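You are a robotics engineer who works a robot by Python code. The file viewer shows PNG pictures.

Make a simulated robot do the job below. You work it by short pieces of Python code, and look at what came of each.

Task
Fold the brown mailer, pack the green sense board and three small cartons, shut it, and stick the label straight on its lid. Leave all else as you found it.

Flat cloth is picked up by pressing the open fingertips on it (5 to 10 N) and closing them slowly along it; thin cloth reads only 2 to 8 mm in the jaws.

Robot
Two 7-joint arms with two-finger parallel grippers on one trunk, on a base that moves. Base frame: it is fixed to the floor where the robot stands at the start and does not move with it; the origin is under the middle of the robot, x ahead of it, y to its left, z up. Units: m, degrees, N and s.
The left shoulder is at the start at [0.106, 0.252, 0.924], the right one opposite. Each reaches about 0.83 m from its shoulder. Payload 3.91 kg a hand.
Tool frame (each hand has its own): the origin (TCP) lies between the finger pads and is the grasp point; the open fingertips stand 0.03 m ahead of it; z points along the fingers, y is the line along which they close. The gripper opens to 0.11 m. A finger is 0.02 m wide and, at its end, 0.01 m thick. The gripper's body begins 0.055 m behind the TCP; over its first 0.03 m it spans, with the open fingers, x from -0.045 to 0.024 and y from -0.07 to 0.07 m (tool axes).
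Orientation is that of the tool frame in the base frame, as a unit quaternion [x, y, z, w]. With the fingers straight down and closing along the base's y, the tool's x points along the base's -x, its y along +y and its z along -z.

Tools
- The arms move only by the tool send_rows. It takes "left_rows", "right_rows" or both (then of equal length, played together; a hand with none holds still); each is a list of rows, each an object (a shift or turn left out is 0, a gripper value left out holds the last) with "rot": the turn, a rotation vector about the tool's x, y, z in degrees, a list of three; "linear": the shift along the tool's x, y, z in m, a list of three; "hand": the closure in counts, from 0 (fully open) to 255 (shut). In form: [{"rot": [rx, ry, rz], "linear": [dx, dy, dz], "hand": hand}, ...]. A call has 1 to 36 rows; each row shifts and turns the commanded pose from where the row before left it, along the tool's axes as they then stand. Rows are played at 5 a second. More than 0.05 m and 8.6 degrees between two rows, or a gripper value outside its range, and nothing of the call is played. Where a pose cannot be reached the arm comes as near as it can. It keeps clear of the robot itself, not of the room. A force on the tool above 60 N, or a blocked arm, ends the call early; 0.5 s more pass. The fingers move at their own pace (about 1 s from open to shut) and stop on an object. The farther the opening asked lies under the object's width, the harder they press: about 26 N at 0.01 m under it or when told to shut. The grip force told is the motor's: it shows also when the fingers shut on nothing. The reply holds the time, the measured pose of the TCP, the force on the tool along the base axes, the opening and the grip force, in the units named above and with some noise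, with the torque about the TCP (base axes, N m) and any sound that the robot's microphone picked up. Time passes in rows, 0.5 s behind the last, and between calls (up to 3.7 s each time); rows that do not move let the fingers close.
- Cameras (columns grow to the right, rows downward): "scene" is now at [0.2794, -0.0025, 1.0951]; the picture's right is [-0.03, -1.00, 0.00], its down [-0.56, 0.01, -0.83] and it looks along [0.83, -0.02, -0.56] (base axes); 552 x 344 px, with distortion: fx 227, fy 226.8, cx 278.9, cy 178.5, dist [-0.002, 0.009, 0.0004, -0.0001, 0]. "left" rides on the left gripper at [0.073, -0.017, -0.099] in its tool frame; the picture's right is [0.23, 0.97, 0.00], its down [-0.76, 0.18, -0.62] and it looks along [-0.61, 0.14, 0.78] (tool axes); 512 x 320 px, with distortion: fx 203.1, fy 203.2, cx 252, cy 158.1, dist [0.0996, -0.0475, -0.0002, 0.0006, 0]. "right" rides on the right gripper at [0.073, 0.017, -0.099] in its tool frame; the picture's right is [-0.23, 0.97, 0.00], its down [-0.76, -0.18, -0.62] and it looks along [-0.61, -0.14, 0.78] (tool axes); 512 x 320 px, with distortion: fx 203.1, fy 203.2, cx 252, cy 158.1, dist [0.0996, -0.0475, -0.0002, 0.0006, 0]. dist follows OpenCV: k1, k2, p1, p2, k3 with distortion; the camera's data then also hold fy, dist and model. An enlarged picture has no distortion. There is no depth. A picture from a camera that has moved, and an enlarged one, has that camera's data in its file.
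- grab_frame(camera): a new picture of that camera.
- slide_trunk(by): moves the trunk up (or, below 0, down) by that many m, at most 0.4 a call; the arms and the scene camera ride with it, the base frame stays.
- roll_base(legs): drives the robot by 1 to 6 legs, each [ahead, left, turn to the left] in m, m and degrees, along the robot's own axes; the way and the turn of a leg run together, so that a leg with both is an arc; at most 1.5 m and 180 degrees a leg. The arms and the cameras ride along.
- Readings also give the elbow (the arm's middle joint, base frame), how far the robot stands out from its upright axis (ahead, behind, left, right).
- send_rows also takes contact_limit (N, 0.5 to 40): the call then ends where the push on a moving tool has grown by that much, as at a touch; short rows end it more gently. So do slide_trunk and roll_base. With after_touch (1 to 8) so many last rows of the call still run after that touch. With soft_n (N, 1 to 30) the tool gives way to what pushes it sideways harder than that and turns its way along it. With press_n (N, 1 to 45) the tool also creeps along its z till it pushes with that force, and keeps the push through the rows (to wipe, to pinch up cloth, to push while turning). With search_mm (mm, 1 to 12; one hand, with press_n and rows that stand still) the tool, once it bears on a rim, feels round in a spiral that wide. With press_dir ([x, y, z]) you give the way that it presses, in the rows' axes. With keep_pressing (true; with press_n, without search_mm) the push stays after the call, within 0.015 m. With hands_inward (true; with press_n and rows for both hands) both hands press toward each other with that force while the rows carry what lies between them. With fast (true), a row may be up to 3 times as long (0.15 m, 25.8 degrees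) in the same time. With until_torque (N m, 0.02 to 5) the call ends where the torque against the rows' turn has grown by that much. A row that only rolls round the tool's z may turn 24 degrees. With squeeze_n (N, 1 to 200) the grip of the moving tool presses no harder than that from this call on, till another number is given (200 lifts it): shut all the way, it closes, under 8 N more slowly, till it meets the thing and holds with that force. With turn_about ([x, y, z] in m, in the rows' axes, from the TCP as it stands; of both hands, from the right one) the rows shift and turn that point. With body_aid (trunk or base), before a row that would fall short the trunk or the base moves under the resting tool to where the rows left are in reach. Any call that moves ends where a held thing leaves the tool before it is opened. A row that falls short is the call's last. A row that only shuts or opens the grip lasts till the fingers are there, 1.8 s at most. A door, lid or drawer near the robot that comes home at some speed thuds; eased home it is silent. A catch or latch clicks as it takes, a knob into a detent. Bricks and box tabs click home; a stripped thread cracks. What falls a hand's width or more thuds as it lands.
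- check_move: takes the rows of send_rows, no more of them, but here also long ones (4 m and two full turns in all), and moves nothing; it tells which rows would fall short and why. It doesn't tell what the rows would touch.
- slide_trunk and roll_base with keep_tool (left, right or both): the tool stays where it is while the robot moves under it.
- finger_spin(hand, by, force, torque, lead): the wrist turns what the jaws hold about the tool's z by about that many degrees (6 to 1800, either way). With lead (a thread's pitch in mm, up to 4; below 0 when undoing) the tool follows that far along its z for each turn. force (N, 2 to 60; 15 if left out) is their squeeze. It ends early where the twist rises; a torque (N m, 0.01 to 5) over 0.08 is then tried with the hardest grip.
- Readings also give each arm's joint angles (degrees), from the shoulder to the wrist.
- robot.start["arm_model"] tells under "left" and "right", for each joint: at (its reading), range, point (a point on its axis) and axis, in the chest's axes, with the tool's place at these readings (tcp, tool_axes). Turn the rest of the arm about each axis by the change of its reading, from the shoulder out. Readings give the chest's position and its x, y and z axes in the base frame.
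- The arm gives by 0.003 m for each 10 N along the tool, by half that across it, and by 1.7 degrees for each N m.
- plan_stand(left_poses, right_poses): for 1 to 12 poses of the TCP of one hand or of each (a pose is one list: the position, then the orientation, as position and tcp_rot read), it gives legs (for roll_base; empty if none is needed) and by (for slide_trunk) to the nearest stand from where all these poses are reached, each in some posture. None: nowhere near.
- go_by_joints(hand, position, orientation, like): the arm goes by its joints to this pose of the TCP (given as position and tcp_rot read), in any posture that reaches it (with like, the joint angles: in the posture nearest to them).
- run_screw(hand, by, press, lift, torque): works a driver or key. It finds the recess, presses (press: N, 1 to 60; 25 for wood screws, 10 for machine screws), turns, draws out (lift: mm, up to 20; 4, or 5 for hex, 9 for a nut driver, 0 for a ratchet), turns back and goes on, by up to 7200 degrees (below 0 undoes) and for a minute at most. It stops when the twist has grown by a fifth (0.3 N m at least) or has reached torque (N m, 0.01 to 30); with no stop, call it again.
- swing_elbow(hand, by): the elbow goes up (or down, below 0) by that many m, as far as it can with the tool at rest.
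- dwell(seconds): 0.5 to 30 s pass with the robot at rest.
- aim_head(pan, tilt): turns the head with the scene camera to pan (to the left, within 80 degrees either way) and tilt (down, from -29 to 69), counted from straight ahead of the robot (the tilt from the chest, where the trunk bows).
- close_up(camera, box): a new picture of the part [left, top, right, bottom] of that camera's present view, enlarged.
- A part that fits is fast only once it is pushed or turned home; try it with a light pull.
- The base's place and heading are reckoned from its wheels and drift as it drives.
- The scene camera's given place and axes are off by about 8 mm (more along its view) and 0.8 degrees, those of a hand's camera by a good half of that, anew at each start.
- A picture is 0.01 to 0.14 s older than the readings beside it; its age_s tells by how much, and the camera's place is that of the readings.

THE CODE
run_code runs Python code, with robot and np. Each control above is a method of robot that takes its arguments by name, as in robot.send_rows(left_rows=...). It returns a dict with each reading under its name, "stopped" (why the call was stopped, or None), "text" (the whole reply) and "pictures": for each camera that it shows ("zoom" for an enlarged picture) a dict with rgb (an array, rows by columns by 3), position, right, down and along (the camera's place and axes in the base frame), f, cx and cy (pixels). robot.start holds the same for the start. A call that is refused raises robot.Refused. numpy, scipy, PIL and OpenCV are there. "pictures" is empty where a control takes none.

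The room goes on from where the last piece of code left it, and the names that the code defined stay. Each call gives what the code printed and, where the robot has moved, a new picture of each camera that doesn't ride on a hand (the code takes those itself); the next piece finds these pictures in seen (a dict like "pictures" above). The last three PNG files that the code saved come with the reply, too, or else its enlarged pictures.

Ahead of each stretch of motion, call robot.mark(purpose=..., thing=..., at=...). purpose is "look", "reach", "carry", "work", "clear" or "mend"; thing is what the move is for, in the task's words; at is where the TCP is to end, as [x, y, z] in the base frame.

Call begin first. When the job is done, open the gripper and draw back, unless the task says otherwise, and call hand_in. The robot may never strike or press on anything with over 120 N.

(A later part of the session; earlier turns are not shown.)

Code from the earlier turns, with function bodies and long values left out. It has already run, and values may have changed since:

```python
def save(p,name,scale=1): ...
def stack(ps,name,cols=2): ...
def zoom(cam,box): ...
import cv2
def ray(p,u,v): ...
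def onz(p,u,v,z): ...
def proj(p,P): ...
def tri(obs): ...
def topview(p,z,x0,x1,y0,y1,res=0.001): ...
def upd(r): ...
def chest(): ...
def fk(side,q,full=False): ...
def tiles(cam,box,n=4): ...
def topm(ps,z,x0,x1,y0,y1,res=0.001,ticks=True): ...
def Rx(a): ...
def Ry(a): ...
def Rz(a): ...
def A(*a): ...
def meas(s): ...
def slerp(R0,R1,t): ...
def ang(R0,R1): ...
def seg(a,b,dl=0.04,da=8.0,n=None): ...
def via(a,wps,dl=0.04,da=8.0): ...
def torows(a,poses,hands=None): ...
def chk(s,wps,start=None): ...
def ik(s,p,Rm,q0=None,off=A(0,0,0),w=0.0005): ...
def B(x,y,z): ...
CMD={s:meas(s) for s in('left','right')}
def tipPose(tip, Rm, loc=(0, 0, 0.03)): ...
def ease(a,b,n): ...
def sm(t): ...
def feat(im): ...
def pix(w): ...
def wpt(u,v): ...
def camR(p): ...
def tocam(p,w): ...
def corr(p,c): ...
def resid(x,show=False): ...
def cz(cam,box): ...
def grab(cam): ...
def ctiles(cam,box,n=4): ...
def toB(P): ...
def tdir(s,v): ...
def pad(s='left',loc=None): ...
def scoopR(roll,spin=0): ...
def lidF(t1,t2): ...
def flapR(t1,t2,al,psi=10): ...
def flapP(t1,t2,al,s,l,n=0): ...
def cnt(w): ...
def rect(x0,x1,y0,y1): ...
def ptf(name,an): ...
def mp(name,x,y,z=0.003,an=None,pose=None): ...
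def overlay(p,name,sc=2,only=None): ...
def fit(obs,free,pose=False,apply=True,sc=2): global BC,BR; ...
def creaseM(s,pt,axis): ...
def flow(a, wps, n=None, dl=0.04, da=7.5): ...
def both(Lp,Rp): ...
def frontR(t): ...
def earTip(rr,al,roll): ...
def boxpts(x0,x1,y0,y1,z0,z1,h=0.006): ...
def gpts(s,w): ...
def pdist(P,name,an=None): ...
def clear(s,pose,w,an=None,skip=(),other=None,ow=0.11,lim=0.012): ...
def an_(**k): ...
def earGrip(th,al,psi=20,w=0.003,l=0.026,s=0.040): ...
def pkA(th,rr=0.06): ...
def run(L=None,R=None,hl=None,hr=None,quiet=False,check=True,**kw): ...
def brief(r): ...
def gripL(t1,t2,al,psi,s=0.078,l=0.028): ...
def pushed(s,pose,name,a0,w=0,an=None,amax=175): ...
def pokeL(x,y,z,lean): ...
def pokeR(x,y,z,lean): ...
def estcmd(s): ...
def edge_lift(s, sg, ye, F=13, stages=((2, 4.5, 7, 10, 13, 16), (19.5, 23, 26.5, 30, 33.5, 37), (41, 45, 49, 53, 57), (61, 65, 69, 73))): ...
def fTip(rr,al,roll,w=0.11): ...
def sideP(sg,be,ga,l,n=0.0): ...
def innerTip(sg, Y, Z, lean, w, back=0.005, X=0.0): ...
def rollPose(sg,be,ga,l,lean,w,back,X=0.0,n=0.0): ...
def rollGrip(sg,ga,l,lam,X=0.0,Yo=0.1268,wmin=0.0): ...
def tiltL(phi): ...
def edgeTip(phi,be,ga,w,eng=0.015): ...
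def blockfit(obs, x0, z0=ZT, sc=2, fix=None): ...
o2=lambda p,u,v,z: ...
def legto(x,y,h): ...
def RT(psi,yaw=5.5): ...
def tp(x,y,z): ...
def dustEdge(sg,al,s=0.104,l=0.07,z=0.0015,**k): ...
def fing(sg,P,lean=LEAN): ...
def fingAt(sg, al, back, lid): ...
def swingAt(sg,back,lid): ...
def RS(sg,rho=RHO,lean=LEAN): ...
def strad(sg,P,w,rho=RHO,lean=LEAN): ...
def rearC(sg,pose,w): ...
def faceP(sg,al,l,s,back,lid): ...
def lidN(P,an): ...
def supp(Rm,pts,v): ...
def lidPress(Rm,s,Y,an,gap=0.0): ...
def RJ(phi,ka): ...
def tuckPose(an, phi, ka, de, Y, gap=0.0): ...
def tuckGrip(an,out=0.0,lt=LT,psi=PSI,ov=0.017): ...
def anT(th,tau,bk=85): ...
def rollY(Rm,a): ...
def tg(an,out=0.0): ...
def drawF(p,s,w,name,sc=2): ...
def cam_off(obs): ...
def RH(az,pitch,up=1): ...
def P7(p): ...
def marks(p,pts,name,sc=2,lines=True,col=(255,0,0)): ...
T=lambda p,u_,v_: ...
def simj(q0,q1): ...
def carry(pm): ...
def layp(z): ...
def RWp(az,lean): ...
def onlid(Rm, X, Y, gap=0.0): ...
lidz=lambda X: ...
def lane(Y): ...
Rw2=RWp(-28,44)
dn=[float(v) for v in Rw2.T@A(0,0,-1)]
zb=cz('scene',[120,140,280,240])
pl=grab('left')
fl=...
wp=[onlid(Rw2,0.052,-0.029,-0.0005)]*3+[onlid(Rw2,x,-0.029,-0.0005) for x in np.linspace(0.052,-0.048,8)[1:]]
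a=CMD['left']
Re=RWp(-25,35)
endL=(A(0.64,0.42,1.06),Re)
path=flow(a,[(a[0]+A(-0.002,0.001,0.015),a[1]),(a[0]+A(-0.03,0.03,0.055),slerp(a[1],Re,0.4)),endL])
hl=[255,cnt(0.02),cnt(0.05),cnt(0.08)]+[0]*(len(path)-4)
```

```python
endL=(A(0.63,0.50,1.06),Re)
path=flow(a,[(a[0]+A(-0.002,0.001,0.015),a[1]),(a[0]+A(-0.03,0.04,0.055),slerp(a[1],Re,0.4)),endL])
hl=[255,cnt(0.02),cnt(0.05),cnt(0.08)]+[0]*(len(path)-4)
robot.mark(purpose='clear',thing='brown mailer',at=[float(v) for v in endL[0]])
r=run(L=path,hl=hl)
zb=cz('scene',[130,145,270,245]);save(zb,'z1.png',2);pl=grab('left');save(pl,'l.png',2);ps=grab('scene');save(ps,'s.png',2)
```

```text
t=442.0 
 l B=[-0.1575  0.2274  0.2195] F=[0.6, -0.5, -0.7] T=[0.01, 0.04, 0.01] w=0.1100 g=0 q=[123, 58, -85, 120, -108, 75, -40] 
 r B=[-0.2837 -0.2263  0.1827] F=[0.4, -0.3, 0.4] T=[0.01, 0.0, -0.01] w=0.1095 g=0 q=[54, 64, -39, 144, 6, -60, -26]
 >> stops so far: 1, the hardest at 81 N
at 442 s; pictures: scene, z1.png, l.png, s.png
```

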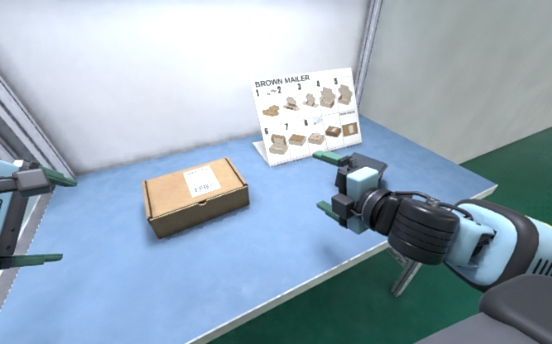

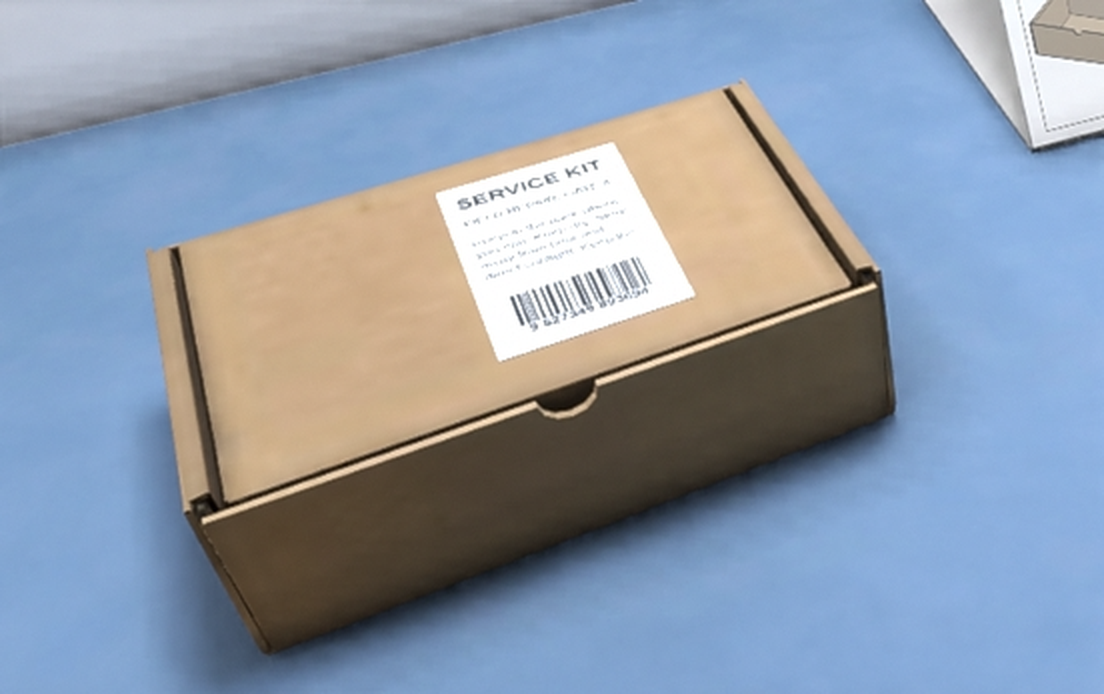

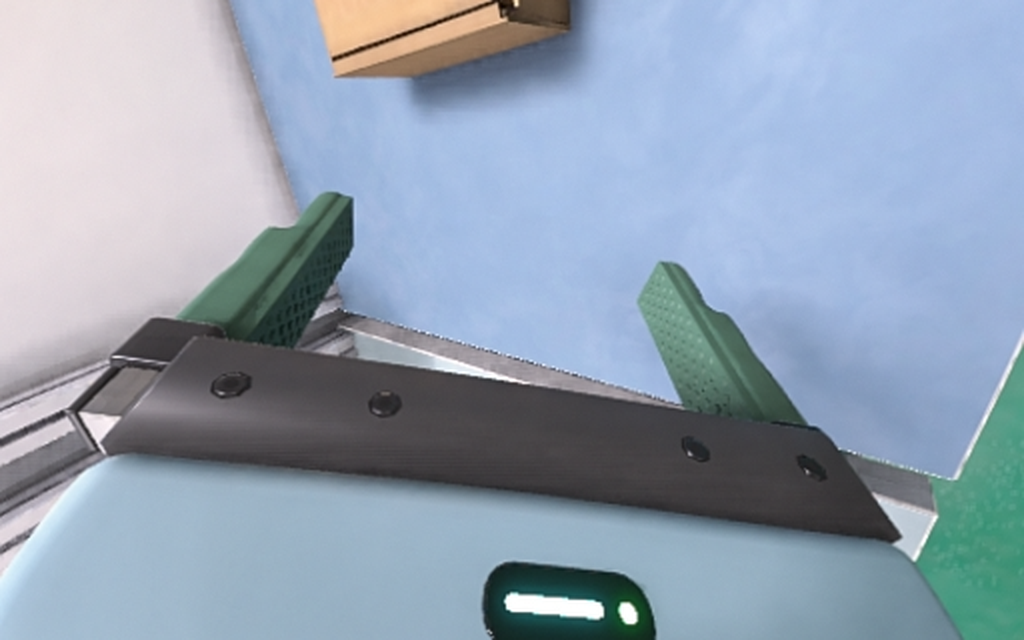

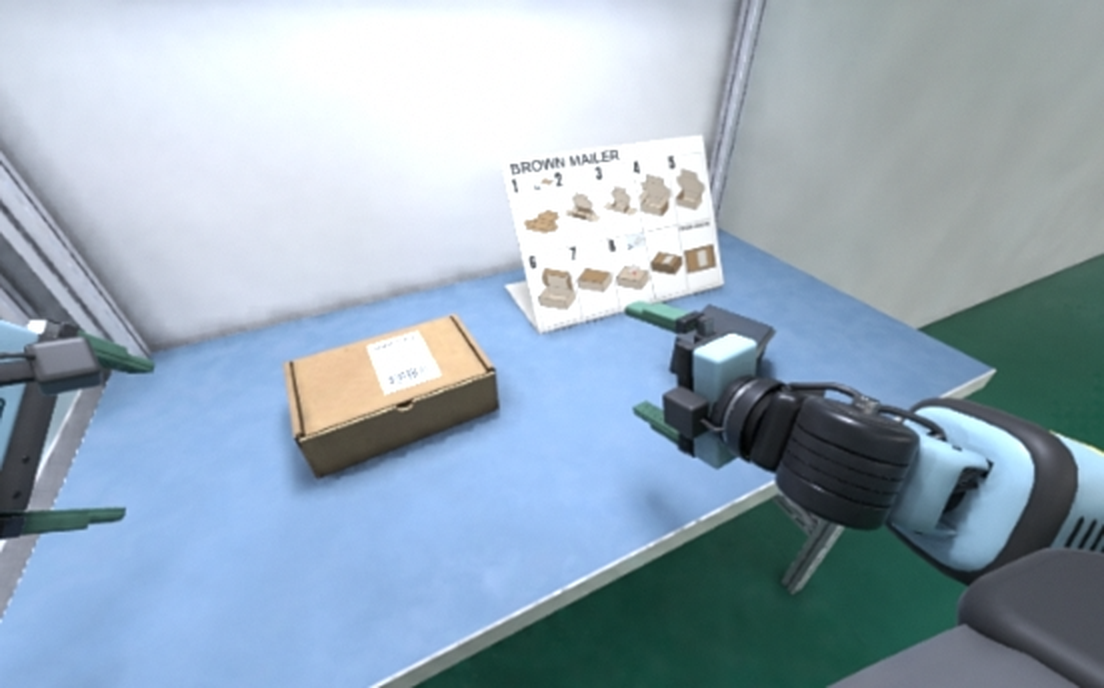

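```python
lid=np.array([o2(zb,u_,v_,z_) for u_,v_,z_ in((179,247,0.922),(723,88,0.922),(851,285,0.917),(226,502,0.917))])
lb=np.array([o2(zb,u_,v_,z_) for u_,v_,z_ in((436,191,0.9217),(614,142,0.9217),(696,296,0.918),(499,361,0.918))])
for C in (lid,lb):
    d=C[0]+C[1]-C[2]-C[3];e=C[0]+C[3]-C[1]-C[2]
    print(np.array([toB(c) for c in C]).round(3).tolist(),round(np.degrees(np.arctan2(d[1],d[0])),2),round(np.degrees(np.arctan2(e[1],e[0]))-90,2))
r=upd(robot.dwell(seconds=3));brief(r)
zb2=cz('scene',[130,145,270,245]);save(zb2,'z1.png',2)
print(cv2.phaseCorrelate(zb['rgb'].mean(2).astype('float32'),zb2['rgb'].mean(2).astype('float32')))
```

```text
[[0.071, 0.115, 0.082], [0.072, -0.115, 0.082], [-0.082, -0.114, 0.077], [-0.081, 0.116, 0.077]] 9.5 9.85
[[0.058, 0.016, 0.082], [0.055, -0.059, 0.082], [-0.059, -0.058, 0.078], [-0.058, 0.018, 0.078]] 9.21 8.49
t=445.0 
 l B=[-0.1576  0.2276  0.2195] F=[-0.3, 0.0, -0.3] T=[-0.02, 0.0, 0.01] w=0.1100 g=0 q=[123, 57, -85, 120, -108, 75, -40] 
 r B=[-0.2839 -0.2258  0.1829] F=[-0.7, 0.1, -0.2] T=[-0.02, 0.02, -0.03] w=0.1095 g=0 q=[54, 64, -39, 144, 6, -60, -26]
 >> stops so far: 1, the hardest at 81 N
((0.4890951176353724, -0.06825719328179503), 0.9455644704677441)
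at 445 s; pictures: scene, z1.png
```

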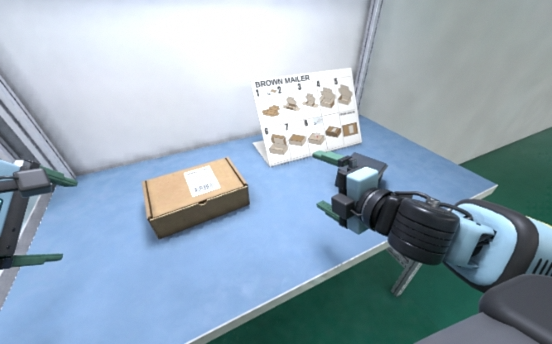

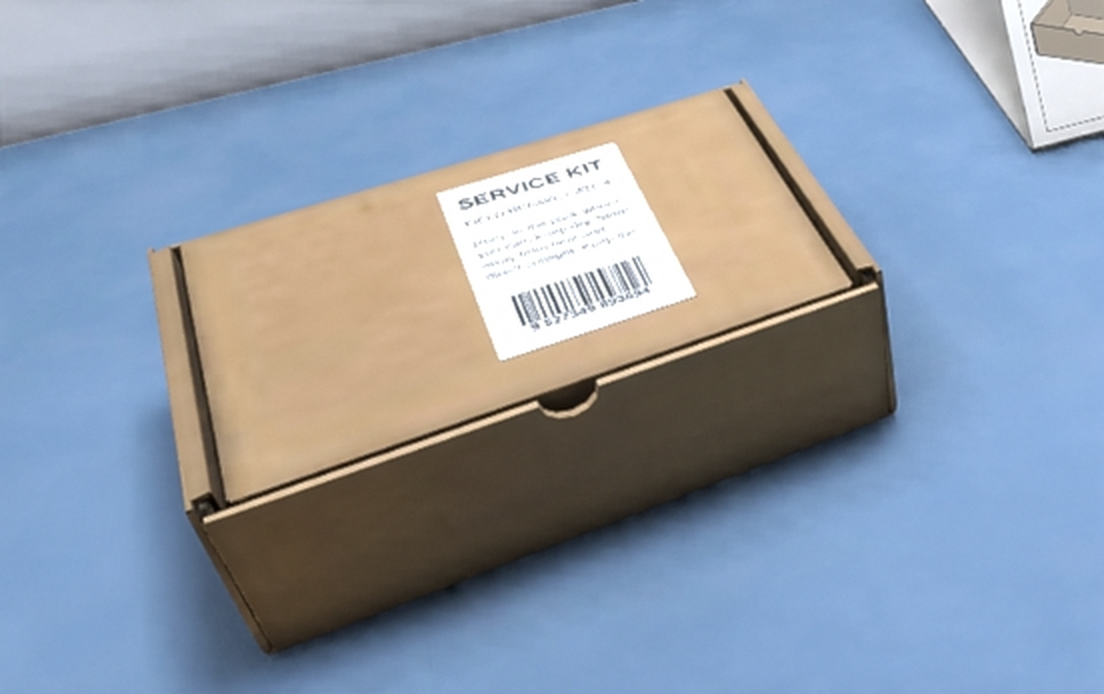

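Request:
hand_in()

```text
Handed in.
```

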